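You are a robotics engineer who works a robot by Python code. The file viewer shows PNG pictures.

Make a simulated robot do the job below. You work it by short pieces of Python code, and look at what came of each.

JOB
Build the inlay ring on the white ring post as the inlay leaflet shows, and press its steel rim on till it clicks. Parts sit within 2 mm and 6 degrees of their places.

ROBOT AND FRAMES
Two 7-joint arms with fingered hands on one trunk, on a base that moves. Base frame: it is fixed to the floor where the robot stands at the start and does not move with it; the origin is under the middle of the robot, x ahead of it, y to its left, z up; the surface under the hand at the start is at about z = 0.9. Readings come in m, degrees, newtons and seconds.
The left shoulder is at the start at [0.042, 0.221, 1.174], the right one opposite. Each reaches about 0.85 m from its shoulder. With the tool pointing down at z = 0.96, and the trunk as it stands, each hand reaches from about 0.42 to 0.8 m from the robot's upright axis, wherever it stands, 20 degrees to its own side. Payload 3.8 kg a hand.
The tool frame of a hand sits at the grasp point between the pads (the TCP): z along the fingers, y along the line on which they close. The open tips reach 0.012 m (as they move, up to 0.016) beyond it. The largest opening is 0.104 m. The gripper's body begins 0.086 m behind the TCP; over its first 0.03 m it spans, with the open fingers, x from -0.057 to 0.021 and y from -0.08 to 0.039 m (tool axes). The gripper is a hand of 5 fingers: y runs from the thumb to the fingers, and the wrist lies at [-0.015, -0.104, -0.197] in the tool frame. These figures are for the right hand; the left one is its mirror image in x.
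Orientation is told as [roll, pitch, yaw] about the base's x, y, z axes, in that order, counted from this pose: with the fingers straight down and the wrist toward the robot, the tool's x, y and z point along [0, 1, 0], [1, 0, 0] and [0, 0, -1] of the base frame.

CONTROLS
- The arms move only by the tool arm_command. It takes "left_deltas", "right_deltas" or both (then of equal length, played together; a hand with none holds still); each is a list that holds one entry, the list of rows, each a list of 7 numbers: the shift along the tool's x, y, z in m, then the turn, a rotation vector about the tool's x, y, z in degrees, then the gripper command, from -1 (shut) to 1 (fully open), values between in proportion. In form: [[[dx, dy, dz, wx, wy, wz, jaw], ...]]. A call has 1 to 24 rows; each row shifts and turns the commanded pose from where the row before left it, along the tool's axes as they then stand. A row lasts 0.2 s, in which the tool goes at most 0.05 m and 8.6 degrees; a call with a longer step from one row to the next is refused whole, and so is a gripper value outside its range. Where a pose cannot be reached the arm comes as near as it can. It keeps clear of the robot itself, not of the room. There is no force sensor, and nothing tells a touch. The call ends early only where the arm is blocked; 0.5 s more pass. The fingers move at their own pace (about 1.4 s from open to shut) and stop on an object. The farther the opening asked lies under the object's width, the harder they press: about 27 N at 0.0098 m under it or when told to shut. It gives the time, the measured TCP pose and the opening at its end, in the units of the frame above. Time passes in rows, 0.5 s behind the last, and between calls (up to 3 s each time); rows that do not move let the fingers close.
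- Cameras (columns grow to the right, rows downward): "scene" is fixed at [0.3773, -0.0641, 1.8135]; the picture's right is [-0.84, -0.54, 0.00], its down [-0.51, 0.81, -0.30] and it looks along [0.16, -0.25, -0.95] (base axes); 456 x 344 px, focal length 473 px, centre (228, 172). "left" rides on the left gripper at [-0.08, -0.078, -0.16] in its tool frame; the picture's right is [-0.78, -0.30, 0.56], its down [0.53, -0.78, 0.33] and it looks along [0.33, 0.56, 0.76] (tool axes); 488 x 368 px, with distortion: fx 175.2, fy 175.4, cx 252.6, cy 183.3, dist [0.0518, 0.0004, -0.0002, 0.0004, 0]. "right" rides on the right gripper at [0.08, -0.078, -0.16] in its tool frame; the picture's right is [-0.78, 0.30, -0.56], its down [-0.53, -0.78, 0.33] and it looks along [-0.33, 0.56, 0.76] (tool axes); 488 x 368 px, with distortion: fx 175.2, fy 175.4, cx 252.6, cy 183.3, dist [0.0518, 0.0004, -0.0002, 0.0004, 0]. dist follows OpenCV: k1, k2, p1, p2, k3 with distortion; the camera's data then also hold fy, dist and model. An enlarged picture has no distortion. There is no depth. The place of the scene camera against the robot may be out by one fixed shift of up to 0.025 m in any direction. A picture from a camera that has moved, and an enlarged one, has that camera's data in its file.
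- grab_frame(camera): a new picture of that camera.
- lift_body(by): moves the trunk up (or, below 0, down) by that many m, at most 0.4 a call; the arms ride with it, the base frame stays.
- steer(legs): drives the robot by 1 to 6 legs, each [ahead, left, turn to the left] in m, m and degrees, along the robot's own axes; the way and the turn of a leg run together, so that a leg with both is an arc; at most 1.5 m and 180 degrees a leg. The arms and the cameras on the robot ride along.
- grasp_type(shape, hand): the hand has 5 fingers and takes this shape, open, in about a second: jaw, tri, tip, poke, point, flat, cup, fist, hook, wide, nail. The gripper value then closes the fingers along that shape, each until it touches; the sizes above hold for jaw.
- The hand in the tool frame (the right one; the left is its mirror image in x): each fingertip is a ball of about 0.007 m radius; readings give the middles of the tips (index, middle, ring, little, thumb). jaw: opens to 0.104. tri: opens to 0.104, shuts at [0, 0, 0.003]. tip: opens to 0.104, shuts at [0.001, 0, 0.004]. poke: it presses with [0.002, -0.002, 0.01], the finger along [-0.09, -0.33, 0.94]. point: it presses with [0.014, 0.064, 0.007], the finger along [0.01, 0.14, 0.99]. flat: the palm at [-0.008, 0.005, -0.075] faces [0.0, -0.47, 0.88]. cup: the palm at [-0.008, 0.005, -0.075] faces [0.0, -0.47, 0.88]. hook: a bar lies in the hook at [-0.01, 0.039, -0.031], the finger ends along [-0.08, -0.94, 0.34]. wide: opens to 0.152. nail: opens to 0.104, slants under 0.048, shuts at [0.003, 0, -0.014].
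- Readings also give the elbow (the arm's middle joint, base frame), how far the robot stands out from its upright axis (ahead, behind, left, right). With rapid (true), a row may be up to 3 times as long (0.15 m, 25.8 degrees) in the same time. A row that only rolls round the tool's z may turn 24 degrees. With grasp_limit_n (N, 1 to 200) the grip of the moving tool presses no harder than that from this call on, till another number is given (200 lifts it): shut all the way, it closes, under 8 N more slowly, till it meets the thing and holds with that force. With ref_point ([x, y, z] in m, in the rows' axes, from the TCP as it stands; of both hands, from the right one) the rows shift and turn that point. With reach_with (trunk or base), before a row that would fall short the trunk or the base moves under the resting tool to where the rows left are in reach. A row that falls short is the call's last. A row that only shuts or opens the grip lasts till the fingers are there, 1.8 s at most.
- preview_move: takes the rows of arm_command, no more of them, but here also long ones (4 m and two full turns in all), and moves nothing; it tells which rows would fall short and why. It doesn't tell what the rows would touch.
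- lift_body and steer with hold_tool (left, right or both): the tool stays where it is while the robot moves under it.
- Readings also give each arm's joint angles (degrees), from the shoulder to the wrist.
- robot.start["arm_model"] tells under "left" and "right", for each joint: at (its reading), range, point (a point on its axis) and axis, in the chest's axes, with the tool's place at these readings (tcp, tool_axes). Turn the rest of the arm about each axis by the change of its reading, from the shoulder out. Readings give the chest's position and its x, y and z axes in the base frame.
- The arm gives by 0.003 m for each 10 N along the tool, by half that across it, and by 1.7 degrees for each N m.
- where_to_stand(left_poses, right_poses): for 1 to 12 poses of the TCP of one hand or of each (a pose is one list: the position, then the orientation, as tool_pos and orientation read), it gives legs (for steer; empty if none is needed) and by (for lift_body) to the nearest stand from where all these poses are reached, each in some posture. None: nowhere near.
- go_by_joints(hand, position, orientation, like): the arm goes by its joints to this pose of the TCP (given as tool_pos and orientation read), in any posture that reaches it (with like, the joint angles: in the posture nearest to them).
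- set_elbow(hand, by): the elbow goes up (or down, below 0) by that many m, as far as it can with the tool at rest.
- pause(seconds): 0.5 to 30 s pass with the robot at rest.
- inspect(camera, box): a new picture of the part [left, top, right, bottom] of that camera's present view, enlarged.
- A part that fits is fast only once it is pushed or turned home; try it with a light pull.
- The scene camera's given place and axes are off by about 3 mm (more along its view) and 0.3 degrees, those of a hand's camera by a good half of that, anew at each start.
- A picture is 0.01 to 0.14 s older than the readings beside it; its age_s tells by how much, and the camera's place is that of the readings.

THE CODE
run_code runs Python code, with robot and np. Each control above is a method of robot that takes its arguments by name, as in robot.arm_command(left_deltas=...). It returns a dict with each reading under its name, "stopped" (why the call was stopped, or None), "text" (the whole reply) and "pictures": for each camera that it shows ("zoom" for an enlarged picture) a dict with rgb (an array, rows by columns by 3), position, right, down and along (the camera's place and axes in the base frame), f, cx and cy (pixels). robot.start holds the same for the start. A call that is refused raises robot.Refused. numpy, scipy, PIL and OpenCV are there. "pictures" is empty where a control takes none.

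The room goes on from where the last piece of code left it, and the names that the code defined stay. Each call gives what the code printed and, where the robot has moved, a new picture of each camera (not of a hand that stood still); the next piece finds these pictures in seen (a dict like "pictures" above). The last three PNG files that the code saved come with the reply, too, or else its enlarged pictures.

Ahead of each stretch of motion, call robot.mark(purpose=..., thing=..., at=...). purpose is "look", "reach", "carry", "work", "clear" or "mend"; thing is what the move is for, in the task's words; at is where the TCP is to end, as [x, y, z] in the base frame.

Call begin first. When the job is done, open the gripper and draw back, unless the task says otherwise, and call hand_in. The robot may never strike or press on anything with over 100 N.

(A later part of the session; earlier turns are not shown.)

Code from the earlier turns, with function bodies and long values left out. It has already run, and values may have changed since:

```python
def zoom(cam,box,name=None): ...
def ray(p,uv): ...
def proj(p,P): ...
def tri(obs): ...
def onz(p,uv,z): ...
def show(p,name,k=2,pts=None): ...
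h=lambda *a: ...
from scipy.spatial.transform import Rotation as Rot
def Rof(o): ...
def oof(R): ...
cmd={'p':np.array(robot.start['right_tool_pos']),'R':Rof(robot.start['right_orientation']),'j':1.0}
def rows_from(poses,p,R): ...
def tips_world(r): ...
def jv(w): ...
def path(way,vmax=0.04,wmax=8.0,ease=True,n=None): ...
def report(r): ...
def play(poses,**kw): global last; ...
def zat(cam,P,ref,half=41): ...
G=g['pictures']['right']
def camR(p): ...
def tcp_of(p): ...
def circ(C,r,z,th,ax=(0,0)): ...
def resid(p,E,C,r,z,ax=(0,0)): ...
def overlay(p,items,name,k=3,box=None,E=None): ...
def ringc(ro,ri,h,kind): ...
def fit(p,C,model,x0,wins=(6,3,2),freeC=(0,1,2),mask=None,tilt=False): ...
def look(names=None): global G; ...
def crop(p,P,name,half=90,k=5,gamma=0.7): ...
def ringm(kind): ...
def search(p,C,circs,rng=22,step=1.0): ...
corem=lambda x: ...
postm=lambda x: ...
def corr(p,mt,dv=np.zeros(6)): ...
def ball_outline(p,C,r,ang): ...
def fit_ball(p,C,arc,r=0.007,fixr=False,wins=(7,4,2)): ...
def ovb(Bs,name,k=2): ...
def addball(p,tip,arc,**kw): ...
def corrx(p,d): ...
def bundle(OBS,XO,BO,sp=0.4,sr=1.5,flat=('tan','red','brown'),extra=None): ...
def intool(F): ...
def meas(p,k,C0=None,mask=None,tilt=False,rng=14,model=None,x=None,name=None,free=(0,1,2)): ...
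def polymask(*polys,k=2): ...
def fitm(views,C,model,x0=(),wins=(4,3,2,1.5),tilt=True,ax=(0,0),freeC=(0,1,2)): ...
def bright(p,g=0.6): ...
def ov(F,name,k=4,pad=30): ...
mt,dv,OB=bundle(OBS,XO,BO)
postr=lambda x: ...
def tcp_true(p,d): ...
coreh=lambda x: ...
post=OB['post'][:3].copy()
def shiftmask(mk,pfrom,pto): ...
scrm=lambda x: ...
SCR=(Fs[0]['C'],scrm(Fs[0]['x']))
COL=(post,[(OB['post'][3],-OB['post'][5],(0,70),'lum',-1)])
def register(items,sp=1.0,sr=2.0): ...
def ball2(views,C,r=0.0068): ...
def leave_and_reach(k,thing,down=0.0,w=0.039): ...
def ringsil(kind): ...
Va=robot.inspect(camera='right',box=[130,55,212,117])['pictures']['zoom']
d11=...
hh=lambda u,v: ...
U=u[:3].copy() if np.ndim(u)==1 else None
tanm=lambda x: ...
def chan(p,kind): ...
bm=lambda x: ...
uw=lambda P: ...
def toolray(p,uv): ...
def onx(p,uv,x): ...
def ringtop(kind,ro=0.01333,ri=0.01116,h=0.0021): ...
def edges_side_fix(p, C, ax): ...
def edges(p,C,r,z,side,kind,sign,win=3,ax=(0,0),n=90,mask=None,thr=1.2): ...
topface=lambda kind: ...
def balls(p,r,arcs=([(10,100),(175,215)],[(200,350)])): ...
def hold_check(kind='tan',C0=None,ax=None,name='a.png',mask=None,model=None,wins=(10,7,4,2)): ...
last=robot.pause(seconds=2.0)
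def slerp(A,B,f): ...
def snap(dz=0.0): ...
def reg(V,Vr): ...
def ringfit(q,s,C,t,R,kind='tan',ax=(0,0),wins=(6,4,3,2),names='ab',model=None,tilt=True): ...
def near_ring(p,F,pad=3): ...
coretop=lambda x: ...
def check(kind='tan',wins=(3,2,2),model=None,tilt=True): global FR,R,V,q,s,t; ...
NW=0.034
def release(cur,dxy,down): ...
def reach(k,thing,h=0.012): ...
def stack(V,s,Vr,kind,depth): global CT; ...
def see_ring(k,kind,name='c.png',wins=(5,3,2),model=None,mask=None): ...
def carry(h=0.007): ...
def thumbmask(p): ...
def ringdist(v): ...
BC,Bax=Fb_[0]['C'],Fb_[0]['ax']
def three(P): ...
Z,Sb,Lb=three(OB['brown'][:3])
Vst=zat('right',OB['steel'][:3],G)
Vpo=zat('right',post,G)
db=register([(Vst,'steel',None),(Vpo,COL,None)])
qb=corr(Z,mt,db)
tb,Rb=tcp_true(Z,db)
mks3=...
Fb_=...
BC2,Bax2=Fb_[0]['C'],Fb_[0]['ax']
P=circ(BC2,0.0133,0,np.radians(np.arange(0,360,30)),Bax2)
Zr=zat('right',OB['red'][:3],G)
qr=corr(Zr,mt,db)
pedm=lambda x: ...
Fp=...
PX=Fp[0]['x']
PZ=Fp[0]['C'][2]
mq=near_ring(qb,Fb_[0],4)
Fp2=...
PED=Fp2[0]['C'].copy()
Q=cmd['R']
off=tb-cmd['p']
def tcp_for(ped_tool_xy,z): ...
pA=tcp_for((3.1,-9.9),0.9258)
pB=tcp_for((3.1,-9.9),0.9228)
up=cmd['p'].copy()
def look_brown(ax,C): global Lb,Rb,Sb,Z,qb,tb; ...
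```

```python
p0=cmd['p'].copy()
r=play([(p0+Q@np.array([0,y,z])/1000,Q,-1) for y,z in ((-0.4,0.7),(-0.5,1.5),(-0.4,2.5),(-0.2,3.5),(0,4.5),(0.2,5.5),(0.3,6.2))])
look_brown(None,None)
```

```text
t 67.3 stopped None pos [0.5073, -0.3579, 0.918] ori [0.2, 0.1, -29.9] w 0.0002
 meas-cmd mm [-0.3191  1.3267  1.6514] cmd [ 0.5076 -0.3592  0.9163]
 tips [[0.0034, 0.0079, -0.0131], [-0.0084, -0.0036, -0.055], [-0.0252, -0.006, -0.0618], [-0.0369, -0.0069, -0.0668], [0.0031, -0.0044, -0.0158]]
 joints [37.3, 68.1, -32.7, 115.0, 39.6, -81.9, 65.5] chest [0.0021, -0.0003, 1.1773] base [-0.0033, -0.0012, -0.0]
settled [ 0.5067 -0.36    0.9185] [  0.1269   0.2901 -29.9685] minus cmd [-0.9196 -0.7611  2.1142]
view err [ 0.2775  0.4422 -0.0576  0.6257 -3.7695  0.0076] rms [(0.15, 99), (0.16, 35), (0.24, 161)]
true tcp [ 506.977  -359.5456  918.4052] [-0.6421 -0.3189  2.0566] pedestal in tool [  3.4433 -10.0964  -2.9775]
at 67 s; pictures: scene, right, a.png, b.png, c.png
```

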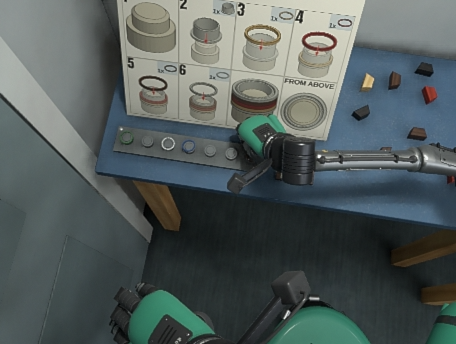

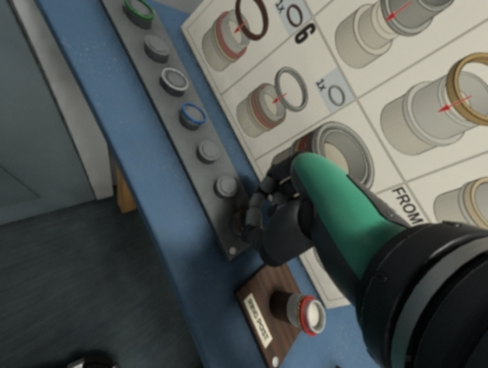

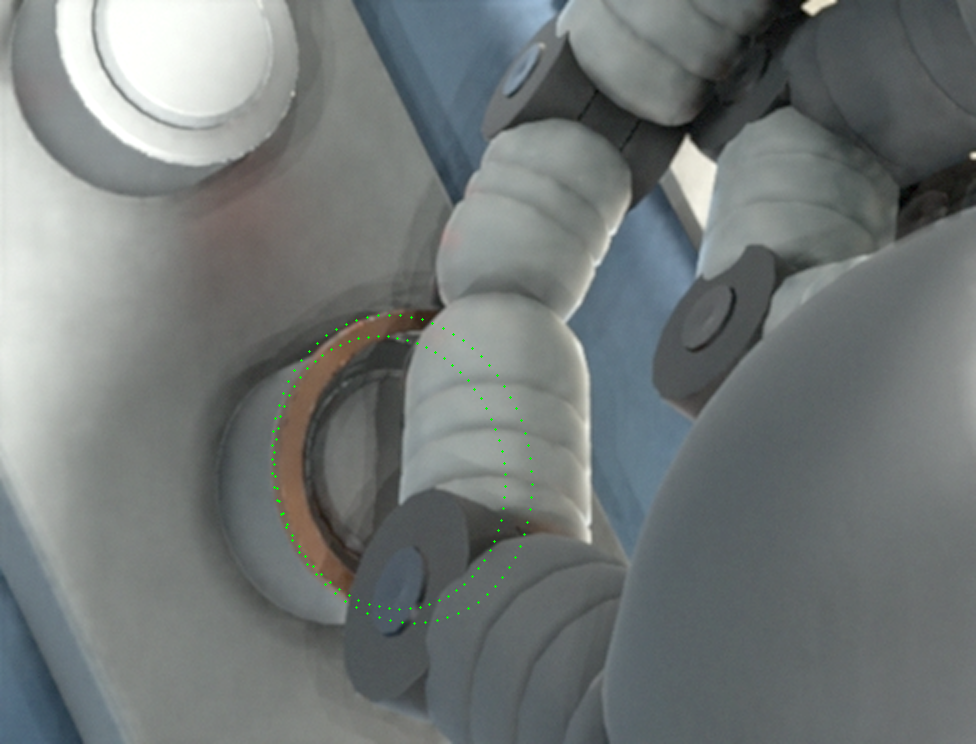

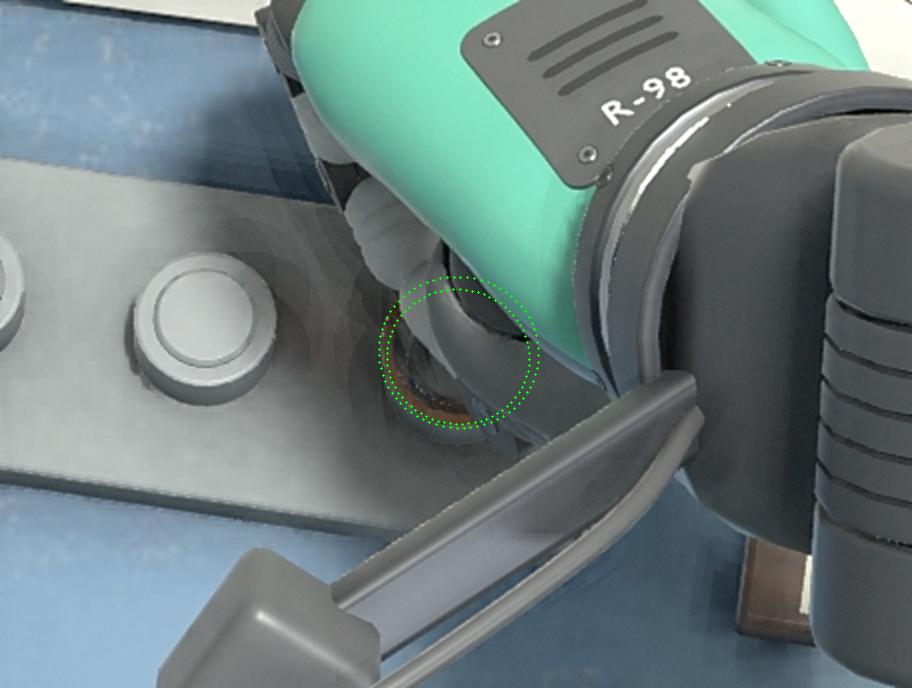

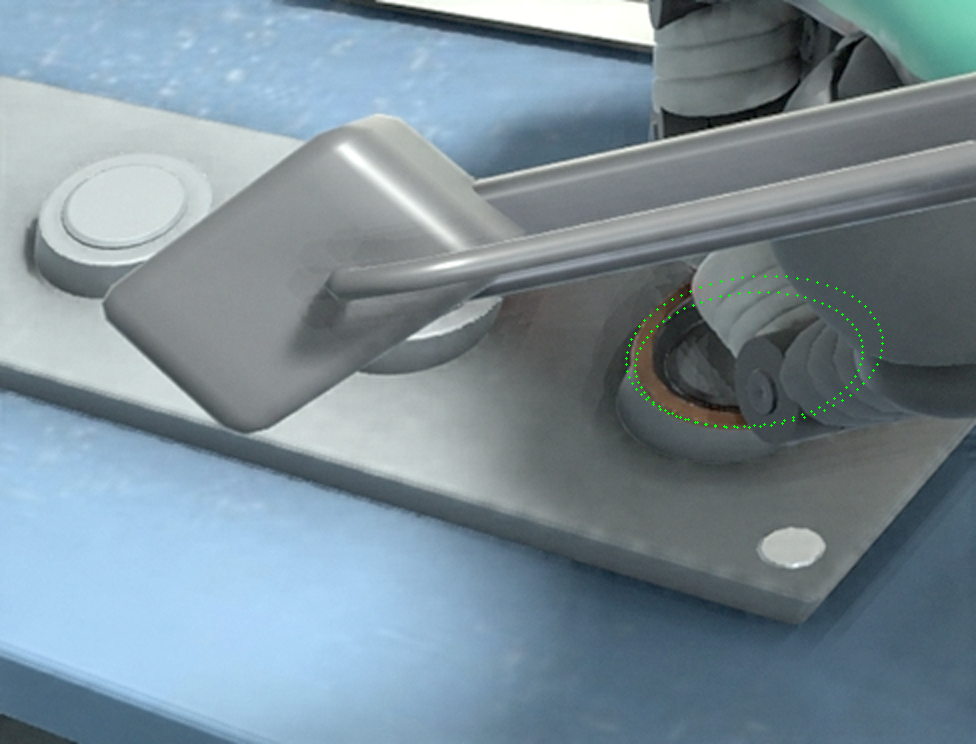

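```python
p0=cmd['p'].copy()
p1=p0+[0,0,0.006];p2=p1+Q@np.array([0.0015,-0.0092,0])
r=play([(p0,Q,jv(0.007)),(p0+[0,0,0.002],Q,jv(0.007)),(p1,Q,jv(0.007)),((p1+p2)/2,Q,jv(0.02)),(p2,Q,jv(NW)),(p2,Q,jv(NW))])
look_brown(None,None)
```

```text
t 69.6 stopped None pos [0.5006, -0.3532, 0.9244] ori [0.2, 0.1, -30.1] w 0.0336
 meas-cmd mm [0.1983 0.1277 2.0514] cmd [ 0.5004 -0.3533  0.9223]
 tips [[0.0016, 0.0236, -0.0138], [-0.0085, -0.0044, -0.0473], [-0.0248, -0.0067, -0.0551], [-0.0355, -0.0081, -0.0628], [0.002, -0.0252, -0.015]]
 joints [37.1, 68.7, -32.3, 117.0, 39.9, -83.1, 66.6] chest [0.0022, -0.0003, 1.1773] base [-0.0033, -0.0012, -0.0]
settled [ 0.501  -0.3527  0.9225] [  0.2428   0.194  -30.0593] minus cmd [0.6198 0.6428 0.1823]
view err [-0.6589 -1.015   0.9981 -0.4126 -1.271   1.0083] rms [(0.2, 100), (0.12, 35), (0.28, 150)]
true tcp [ 500.3625 -353.6999  923.529 ] [-0.0392 -0.3722  1.1804] pedestal in tool [ 1.6588 -1.4365  2.1195]
at 70 s; pictures: scene, right, a.png, b.png, c.png
```

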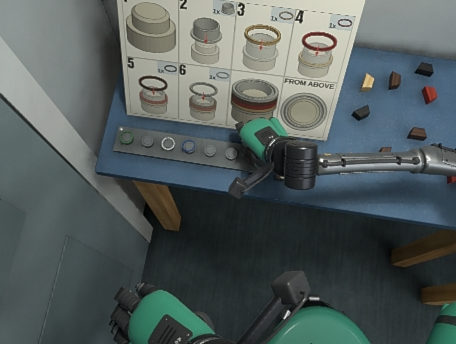

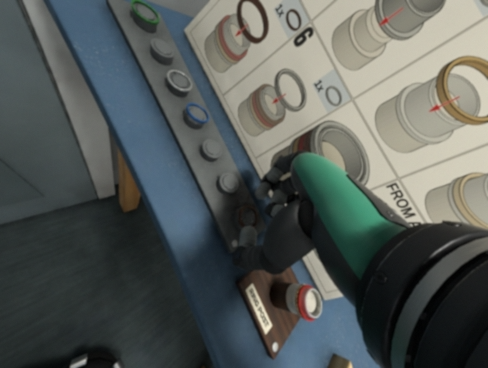

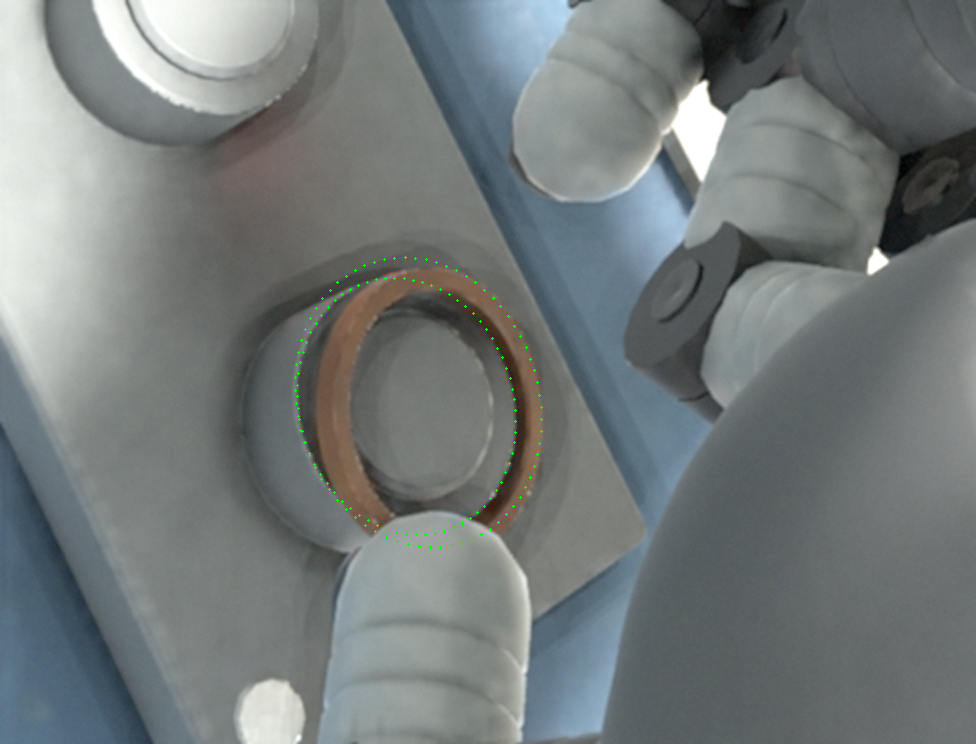

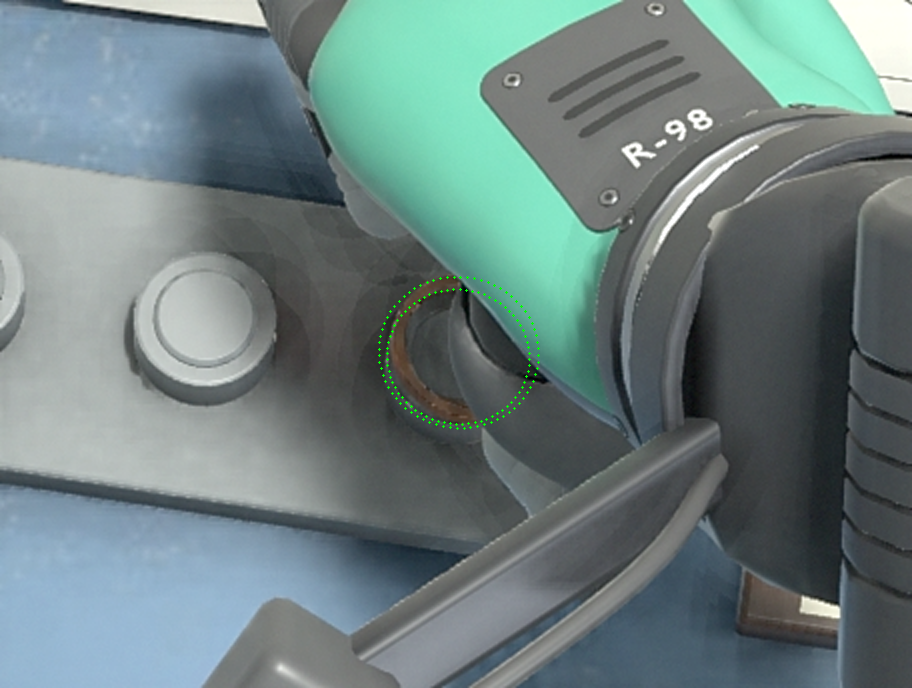

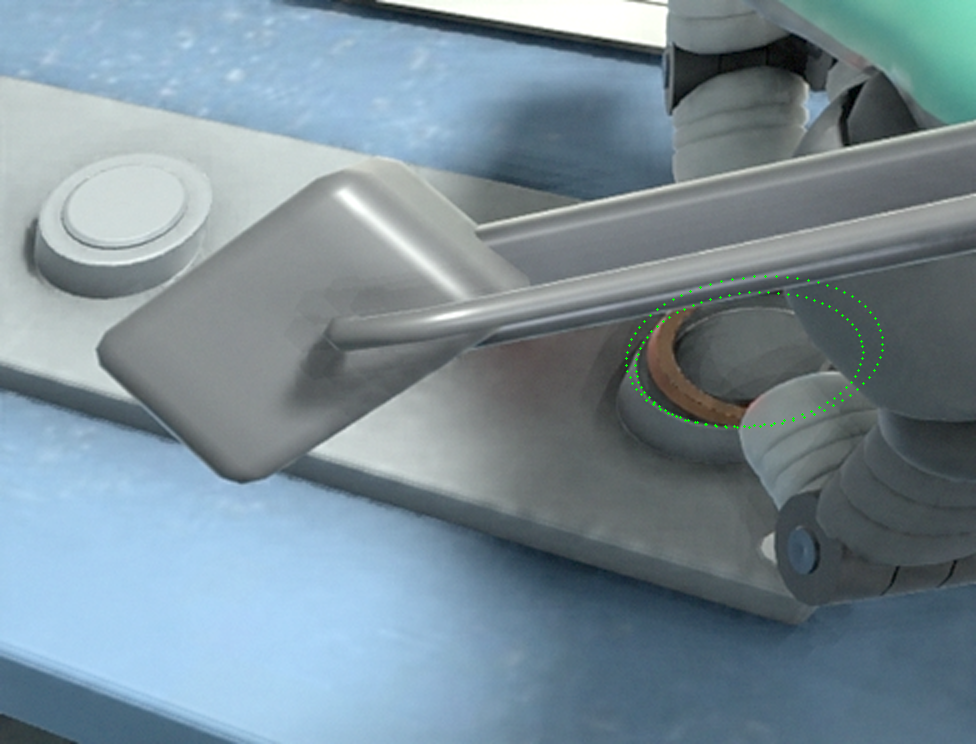

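```python
mk3=[(qb,polymask([(350,555),(390,515),(440,505),(490,520),(530,580),(530,740),(330,740)])),(Sb,polymask([(450,270),(458,300),(448,340),(465,400),(500,440),(700,440),(700,200)])),(Lb,polymask([(742,440),(745,400),(800,372),(830,365),(790,290),(660,310),(640,250),(950,200),(950,500)]))]
n=Rb@np.array([-np.sin(np.radians(12)),0,0]);n[2]=np.sqrt(1-n[0]**2-n[1]**2);v=np.cross([0,0,1],n);ax_=(v/np.linalg.norm(v)*np.arccos(n[2]))[:2]
C0=onz(qb,hh(432,410),0.9237)
Fb_=fitm(mk3,C0,topface('red'),ax=ax_,wins=(7,5,3,2,2))
for F_,n_ in zip(Fb_,'abc'): ov(F_,n_+'.png',5 if n_=='a' else 8)
BC,Bax=Fb_[0]['C'],Fb_[0]['ax'];Bq=Rot.from_rotvec([*Bax,0]).as_matrix();Bn=Bq[:,2]
print('in tool',Rb.T@(BC-tb)*1000,'normal in tool',np.degrees(Rb.T@Bn)[:2],'from pedestal (tool axes)',Rb.T@(BC-PED)*1000,'axis yaw',np.degrees(np.arctan2(Bax[1],Bax[0])))
_=fitm(mk3[:1],BC,topface('red'),ax=Bax,wins=(3,2,2))
```

```text
C [ 498.8386 -353.5933  923.3627] x [] tilt [ 9.5546 -6.201 ] rms 0.28 221
in tool [-0.6704 -1.3727  0.1662] normal in tool [-11.0464  -0.7055] from pedestal (tool axes) [-2.3292  0.0638 -1.9533] axis yaw -32.983776231515996
C [ 499.0171 -354.2021  922.4443] x [] tilt [ 9.1048 -6.2992] rms 0.17 104
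at 70 s; pictures: a.png, b.png, c.png
```

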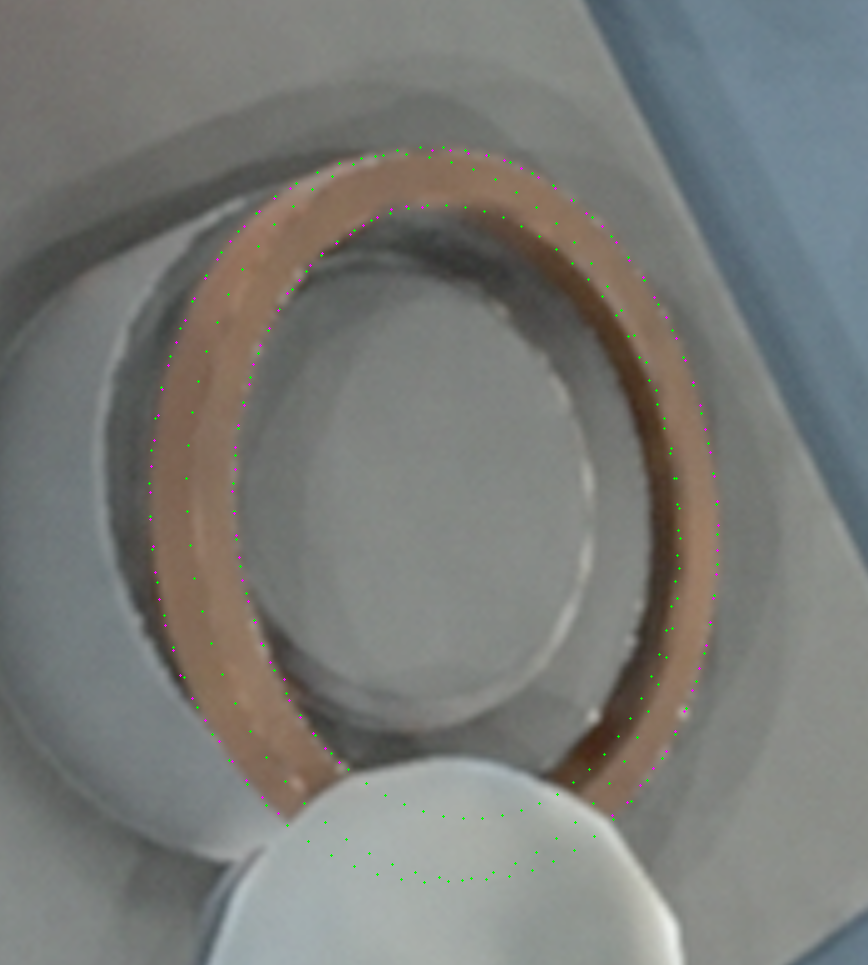

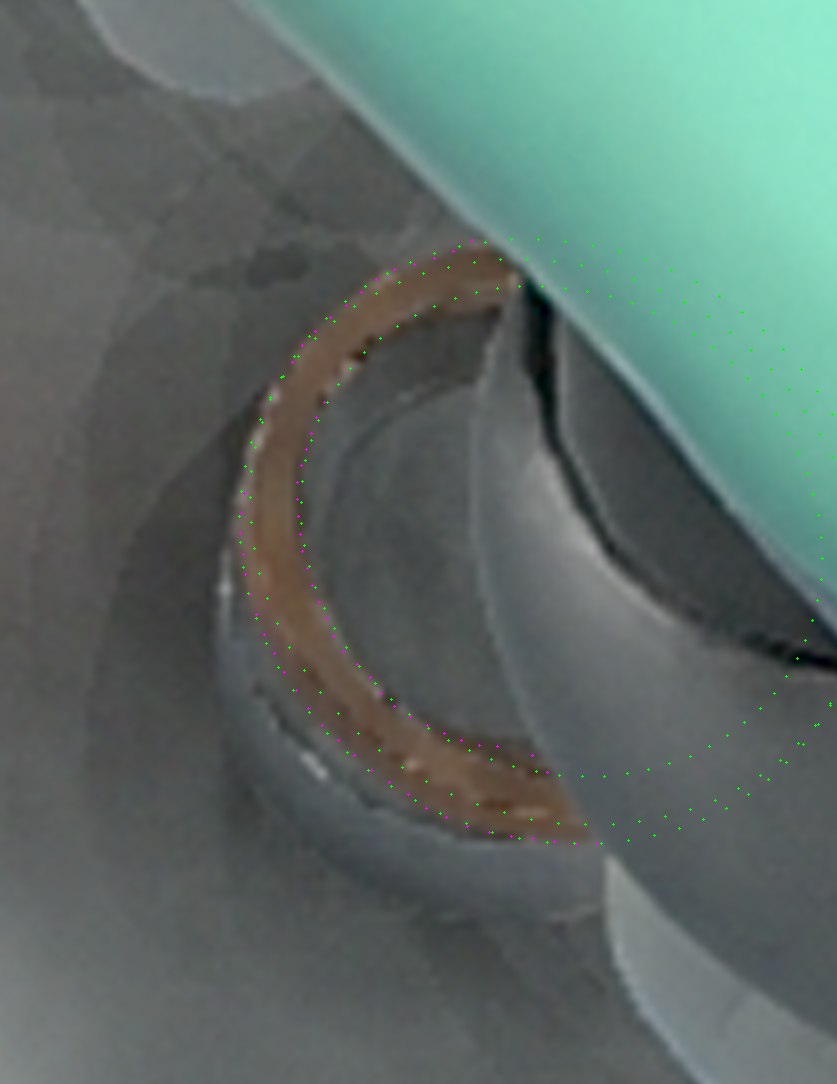

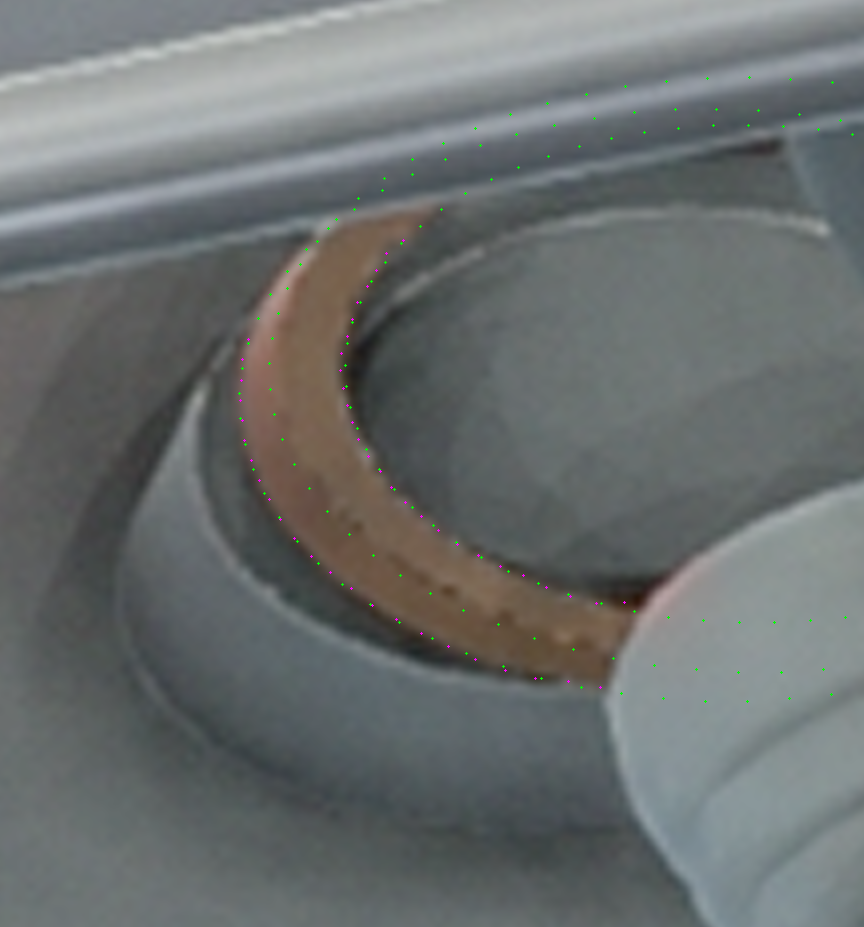

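```python
NG=np.array([0.0017,-0.0012,-0.0102])
Qb=Bq@Rof([0,0,-31.5]);print(oof(Qb))
off=np.array([0.0,-0.0003,0.0012])
goal=BC-Qb@NG-off
robot.mark(purpose='reach',thing='brown inlay ring',at=[float(x) for x in goal])
r=play(path([(goal+Bn*0.006,Qb,jv(NW)),(goal,Qb,jv(NW))],vmax=0.003,wmax=4))
def regtray():
    global Z,qb,tb,Rb
    look();t,R=tcp_of(G);Z=zat('right',t+R@np.array([0.0015,-0.0007,-0.0087]),G)
    Vst=zat('right',OB['steel'][:3],G);Vpo=zat('right',post,G);Zr=zat('right',OB['red'][:3],G)
    db=register([(Vst,'steel',None),(Vpo,COL,None),(Zr,(Fp[0]['C'],pedm(PX)),None)]);qb=corr(Z,mt,db);tb,Rb=tcp_true(Z,db)
    print('true tcp',tb*1000,(tb-cmd['p'])*1000)
regtray();print('by registration',Rb.T@(BC-tb)*1000)
F=fitm([(qb,lambda uv:uv[1]>250)],BC,topface('red'),ax=Bax,tilt=False,wins=(4,3,2))[0];ov(F,'a.png',5);print('by size',Rb.T@(F['C']-tb)*1000)
Bs=balls(Z,last);ovb(Bs,'b.png')
```

```text
[ 11.3867  -0.293  -31.5292]
t 71.5 stopped None pos [0.4992, -0.3535, 0.9141] ori [11.2, -0.2, -31.5] w 0.0336
 meas-cmd mm [-0.8881  0.1524  2.2659] cmd [ 0.5001 -0.3537  0.9118]
 tips [[0.0022, 0.0238, -0.0134], [-0.0085, -0.0044, -0.0473], [-0.0248, -0.0067, -0.0551], [-0.0355, -0.0081, -0.0628], [0.002, -0.0252, -0.015]]
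 joints [26.9, 77.4, -27.5, 118.7, 44.6, -66.9, 75.9] chest [0.0021, -0.0003, 1.1773] base [-0.0033, -0.0012, -0.0]
settled [ 0.5    -0.3558  0.9135] [ 11.1459  -0.0993 -31.5941] minus cmd [-0.05   -2.1551  1.6313]
view err [-0.7258  0.8605 -0.5904  0.0477 -1.9033 -0.1873] rms [(0.18, 99), (0.2, 35), (0.25, 146)]
true tcp [ 499.3123 -354.9471  912.8749] [-0.7758 -1.2947  1.0408]
by registration [  2.9263  -1.078  -10.1156]
C [ 498.8347 -353.4301  923.5347] x [] tilt [ 9.5546 -6.201 ] rms 0.35 109
by size [  3.0941  -1.1662 -10.2581]
ball [  1.7976  24.0456 -13.7122] reading [  2.2  23.8 -13.4] rms 0.77
ball [  1.7917 -24.4085 -15.3265] reading [  2.  -25.2 -15. ] rms 0.92
at 71 s; pictures: scene, right, a.png, b.png
```

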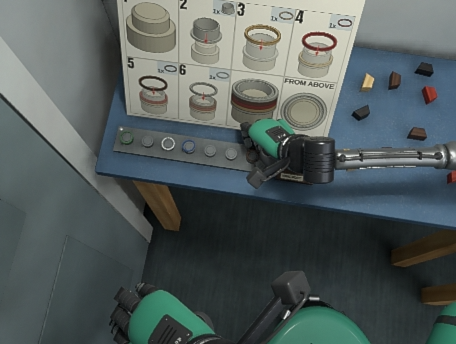

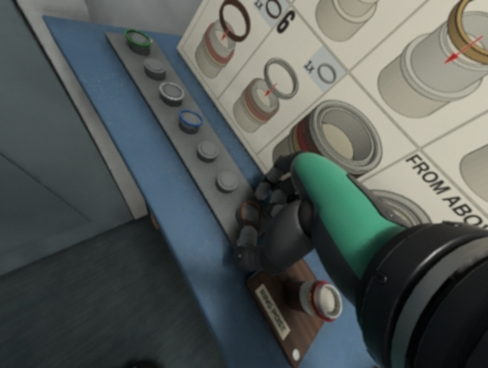

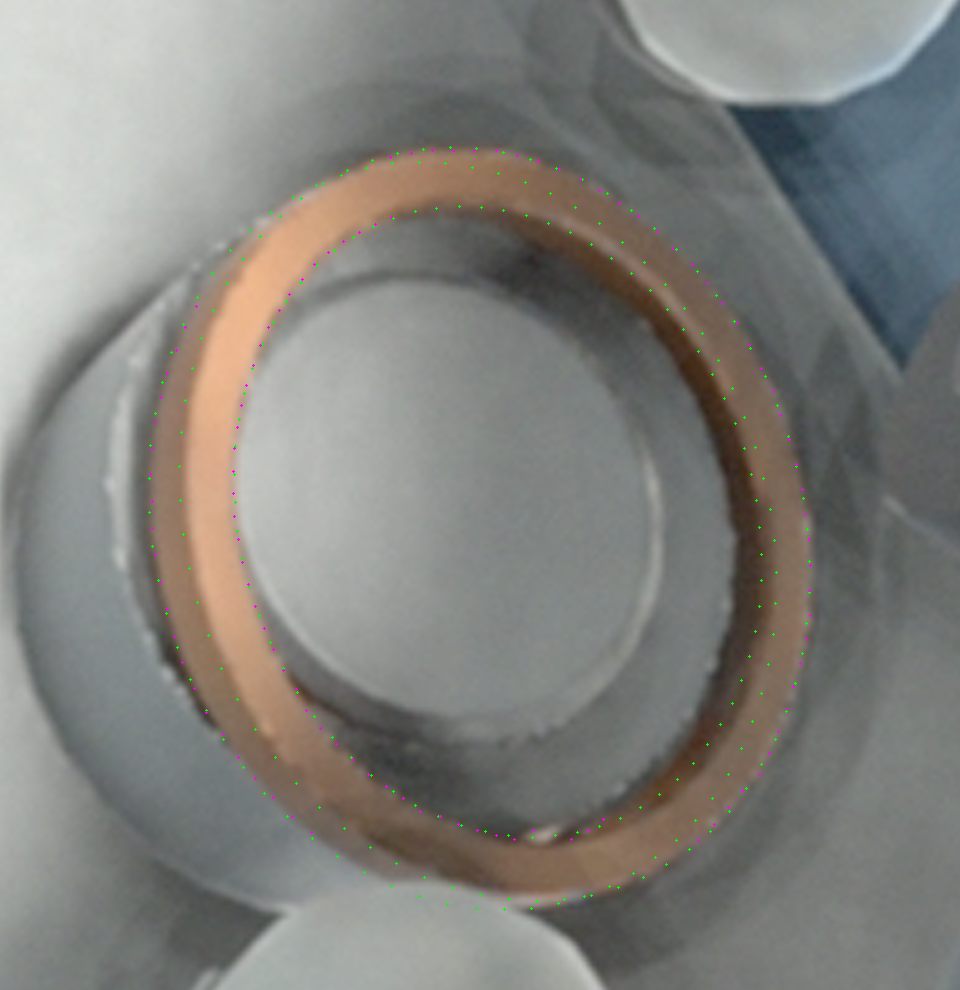

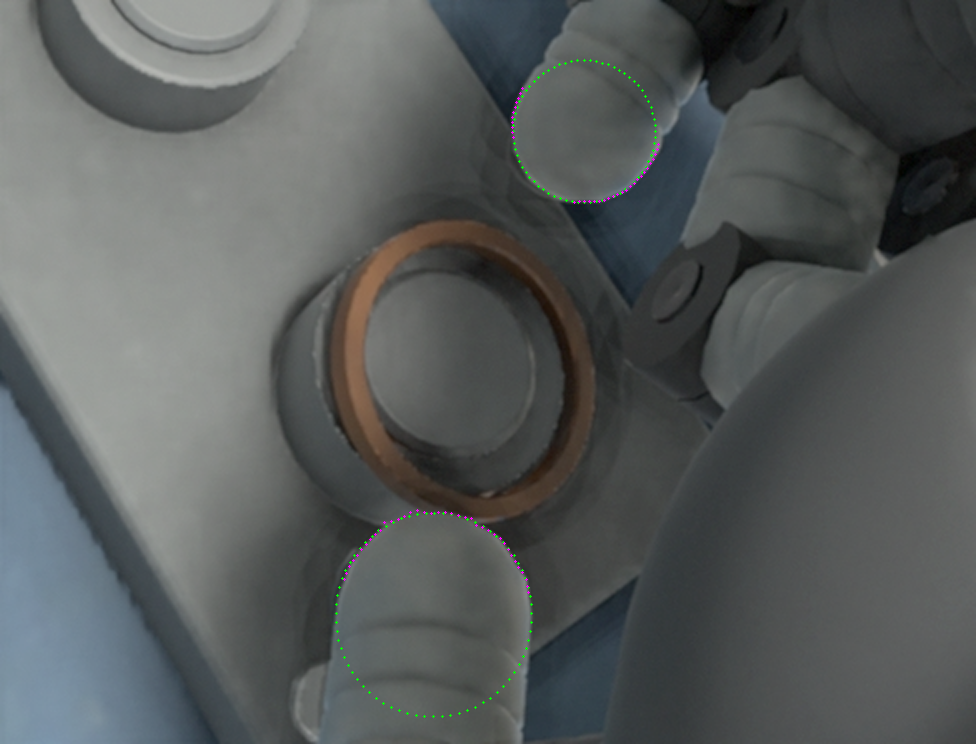

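```python
p0=cmd['p']+Qb@np.array([0.0012,0.0001,0])
r=play([(p0,Qb,cmd['j']),(p0,Qb,cmd['j']),(p0,Qb,jv(0.0235))],grasp_limit_n=4)
regtray();print('by registration',Rb.T@(BC-tb)*1000)
F=fitm([(qb,thumbmask(qb))],BC,topface('red'),ax=Bax,tilt=True,wins=(5,4,3,2))[0];ov(F,'a.png',5);print('by size',Rb.T@(F['C']-tb)*1000)
Bs=balls(Z,last);ovb(Bs,'b.png')
```

```text
t 73.1 stopped None pos [0.5021, -0.3524, 0.9138] ori [11.2, -0.2, -31.5] w 0.0226
 meas-cmd mm [1.3125 0.3014 1.7285] cmd [ 0.5008 -0.3527  0.9121]
 tips [[0.0033, 0.0167, -0.0134], [-0.009, -0.0042, -0.0487], [-0.0254, -0.0066, -0.0566], [-0.0358, -0.0075, -0.0634], [0.003, -0.0187, -0.0139]]
 joints [27.3, 76.8, -27.6, 118.5, 44.3, -67.3, 75.6] chest [0.0021, -0.0003, 1.1773] base [-0.0033, -0.0012, -0.0]
settled [ 0.5007 -0.3554  0.9128] [ 11.2022  -0.1128 -31.645 ] minus cmd [-0.0992 -2.7205  0.7649]
view err [ 0.0191  1.5769  0.0307 -0.7131 -1.5958  1.0012] rms [(0.19, 101), (0.18, 35), (0.24, 144)]
true tcp [ 500.7074 -353.8449  912.8671] [-0.0801 -1.1435  0.7956]
by registration [  1.2927  -1.6848 -10.45  ]
C [ 495.8785 -359.8359  920.4625] x [] tilt [ 34.4446 -17.4272] rms 0.3 90
by size [-6.009  -0.9472 -8.9384]
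ball [  2.7883  17.6211 -14.2002] reading [  3.3  16.7 -13.4] rms 0.96
ball [  1.4172 -18.5106 -14.7482] reading [  3.  -18.7 -13.9] rms 0.38
at 73 s; pictures: scene, right, a.png, b.png
```

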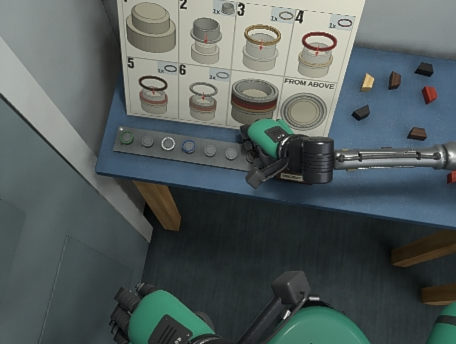

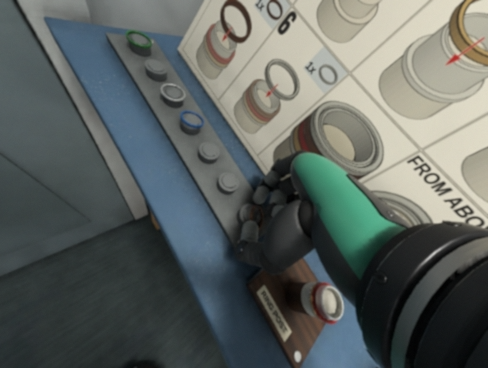

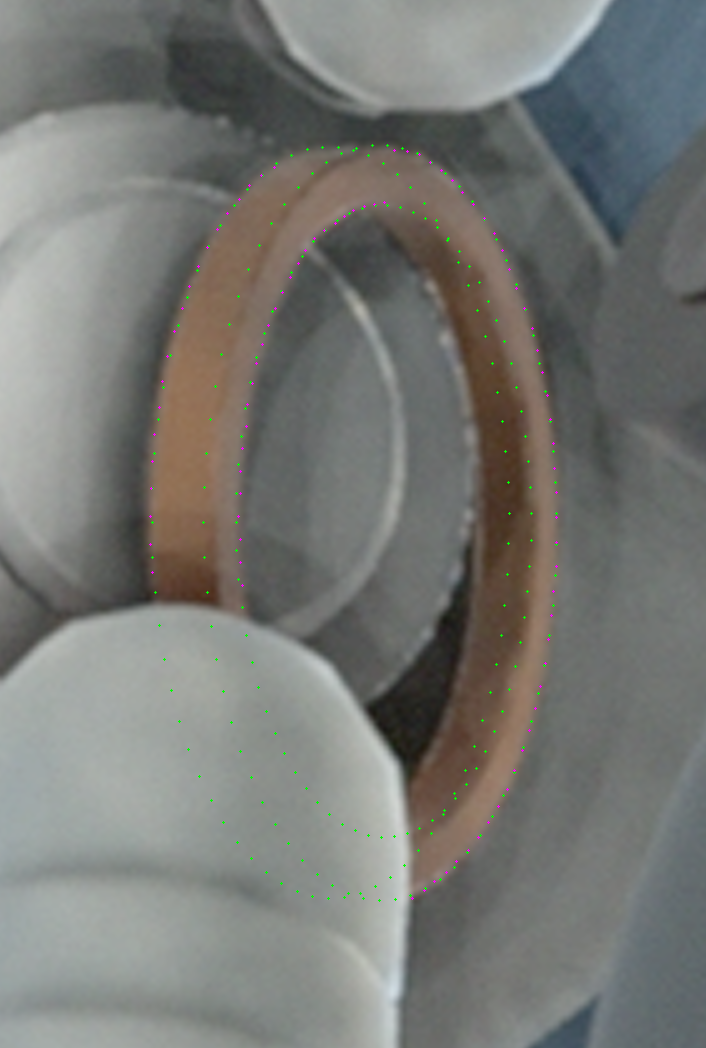

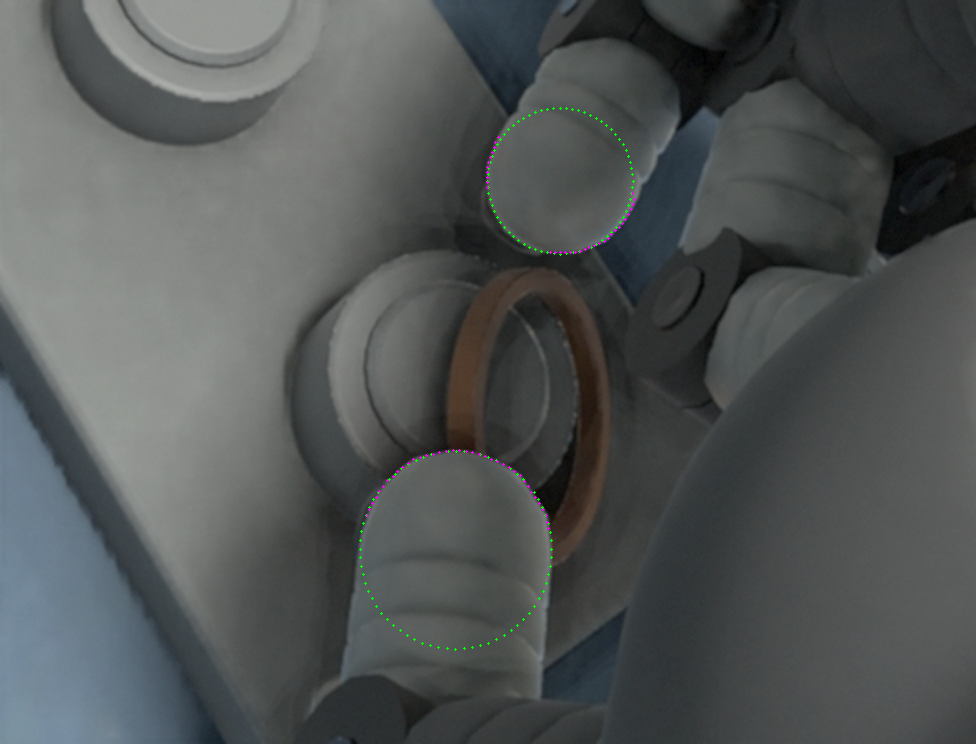

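```python
robot.mark(purpose='mend',thing='brown inlay ring',at=[float(x) for x in cmd['p']])
r=play([(cmd['p'],cmd['R'],jv(NW))])
Cg,axg=F['C'].copy(),F['ax'].copy()
look_brown(None,None)
for p,n in ((qb,'a'),(Sb,'b'),(Lb,'c')): overlay(bright(p,0.7),[(Cg,0.01333,0,axg)],n+'.png',2)
```

```text
t 73.8 stopped None pos [0.5021, -0.3524, 0.9138] ori [11.2, -0.2, -31.5] w 0.0339
 meas-cmd mm [1.3125 0.3014 1.7285] cmd [ 0.5008 -0.3527  0.9121]
 tips [[0.002, 0.0238, -0.0144], [-0.0088, -0.0036, -0.0473], [-0.0251, -0.0077, -0.0553], [-0.0361, -0.0091, -0.0617], [0.0021, -0.0247, -0.0152]]
 joints [27.3, 76.8, -27.6, 118.5, 44.3, -67.3, 75.6] chest [0.0021, -0.0003, 1.1773] base [-0.0033, -0.0012, -0.0]
settled [ 0.5008 -0.3554  0.9128] [ 11.2022  -0.1128 -31.645 ] minus cmd [ 0.0008 -2.7205  0.7649]
view err [-0.0674  1.5645  0.0244 -0.7065 -1.6514  1.0344] rms [(0.19, 100), (0.2, 35), (0.26, 144)]
true tcp [ 500.7208 -353.8573  912.8608] [-0.0666 -1.1559  0.7893] pedestal in tool [ 3.2106 -1.8421 -8.0962]
at 74 s; pictures: scene, right, a.png, b.png, c.png
```

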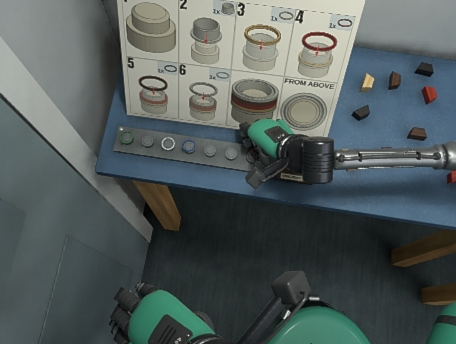

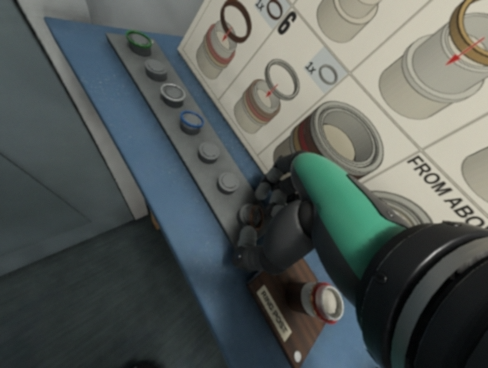

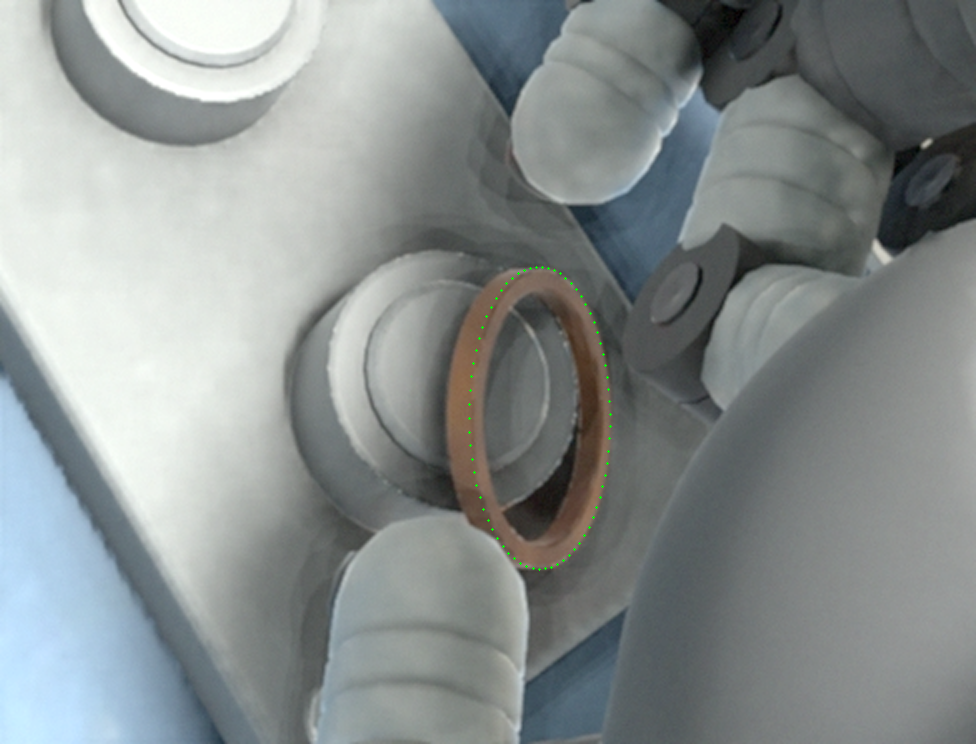

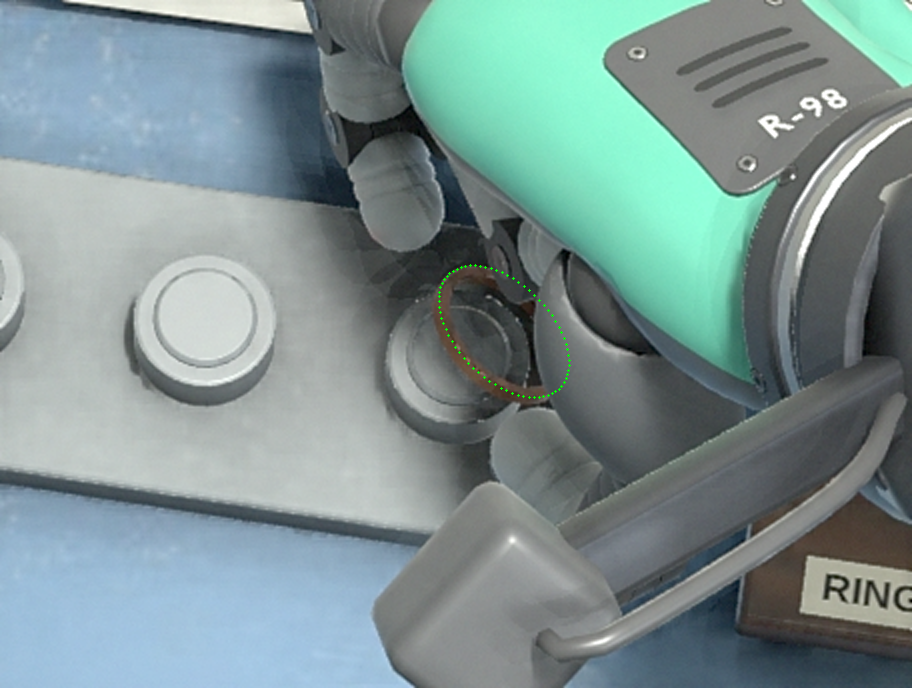

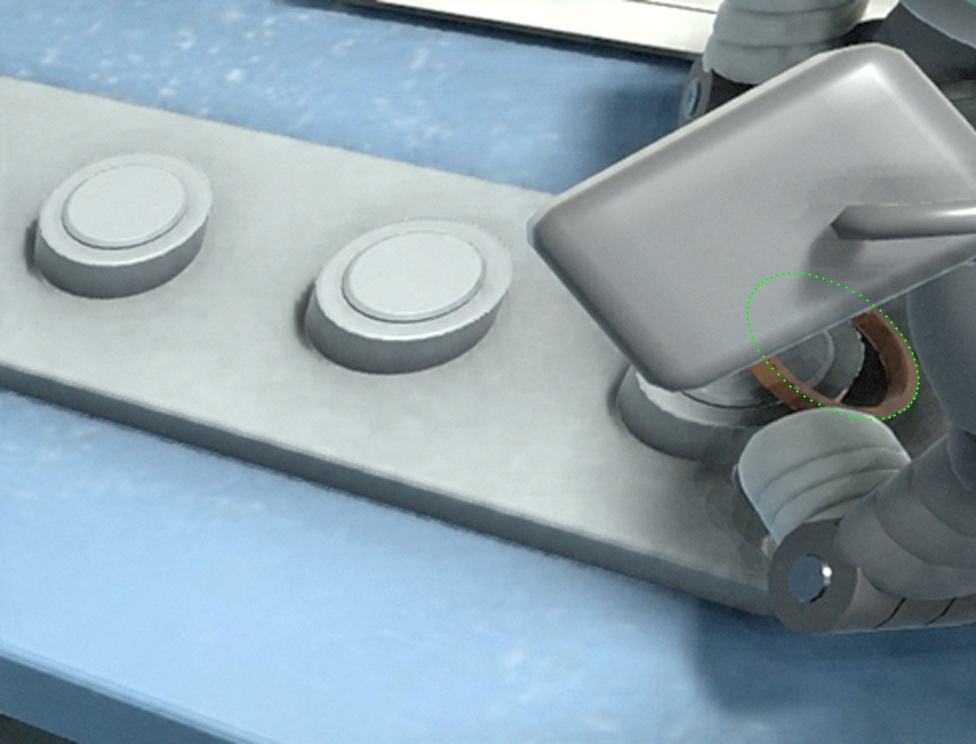

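```python
mk3=[(qb,polymask([(350,555),(390,515),(440,508),(490,525),(525,580),(530,740),(330,740)])),(Sb,polymask([(490,200),(490,280),(510,305),(535,310),(540,370),(555,400),(500,412),(490,500),(700,500),(700,200)])),(Lb,polymask([(640,200),(680,392),(755,360),(860,315),(950,270),(950,200)],[(745,440),(790,410),(850,405),(905,440),(900,520),(745,520)]))]
mb=lambda x:[(0.01333,0,(90,180),'red',-1),(0.01116,0,(0,90),'red',1),(0.01333,-x[0],(0,70),'red',-1),(0.01116,-x[0],(125,180),'red',1)]
Fb_=fitm(mk3,Cg,mb,[0.0023],ax=axg,wins=(4,3,2,2));ov(Fb_[0],'a.png',5)
BC,Bax=Fb_[0]['C'],Fb_[0]['ax'];Bq=Rot.from_rotvec([*Bax,0]).as_matrix();Bn=Bq[:,2]
print('tilt',np.degrees(np.linalg.norm(Bax)),'axis yaw',np.degrees(np.arctan2(Bax[1],Bax[0])),'uw',uw(BC))
tp=np.array(last['right_fingertips'])
Pi,Bi=ball2([(qb,[(10,100),(175,215)]),(Sb,[(-10,170)])],tb+Rb@tp[0],0.00665)
Pt,Bt=ball2([(qb,[(200,290),(330,360)]),(Sb,[(150,290)]),(Lb,[(185,320)])],tb+Rb@tp[4],0.00785)
print('index',Rb.T@(Pi-tb)*1000,tp[0]*1000,'thumb',Rb.T@(Pt-tb)*1000,tp[4]*1000)
ovb([Bi[1],Bt[1]],'b.png');crop(Lb,Pt+[0,0,-0.004],'c.png',70,6,0.6)
```

```text
C [ 495.782  -359.7763  920.671 ] x [2.2025] tilt [ 34.5446 -17.6661] rms 0.32 304
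tilt 38.79971287240256 axis yaw -27.085207858243923 uw [-92.768    5.9985 920.671 ]
r [np.float64(6.95), np.float64(6.91)] rms [np.float64(0.37), np.float64(0.02)] [np.float64(0.0), np.float64(0.0)]
r [np.float64(7.65), np.float64(7.62), np.float64(7.75)] rms [np.float64(0.44), np.float64(0.33), np.float64(0.31)] [np.float64(0.06), np.float64(0.09), np.float64(0.03)]
index [  2.4484  23.3986 -15.0702] [  2.   23.8 -14.4] thumb [  1.9436 -24.3697 -15.1654] [  2.1 -24.7 -15.2]
at 74 s; pictures: a.png, b.png, c.png
```

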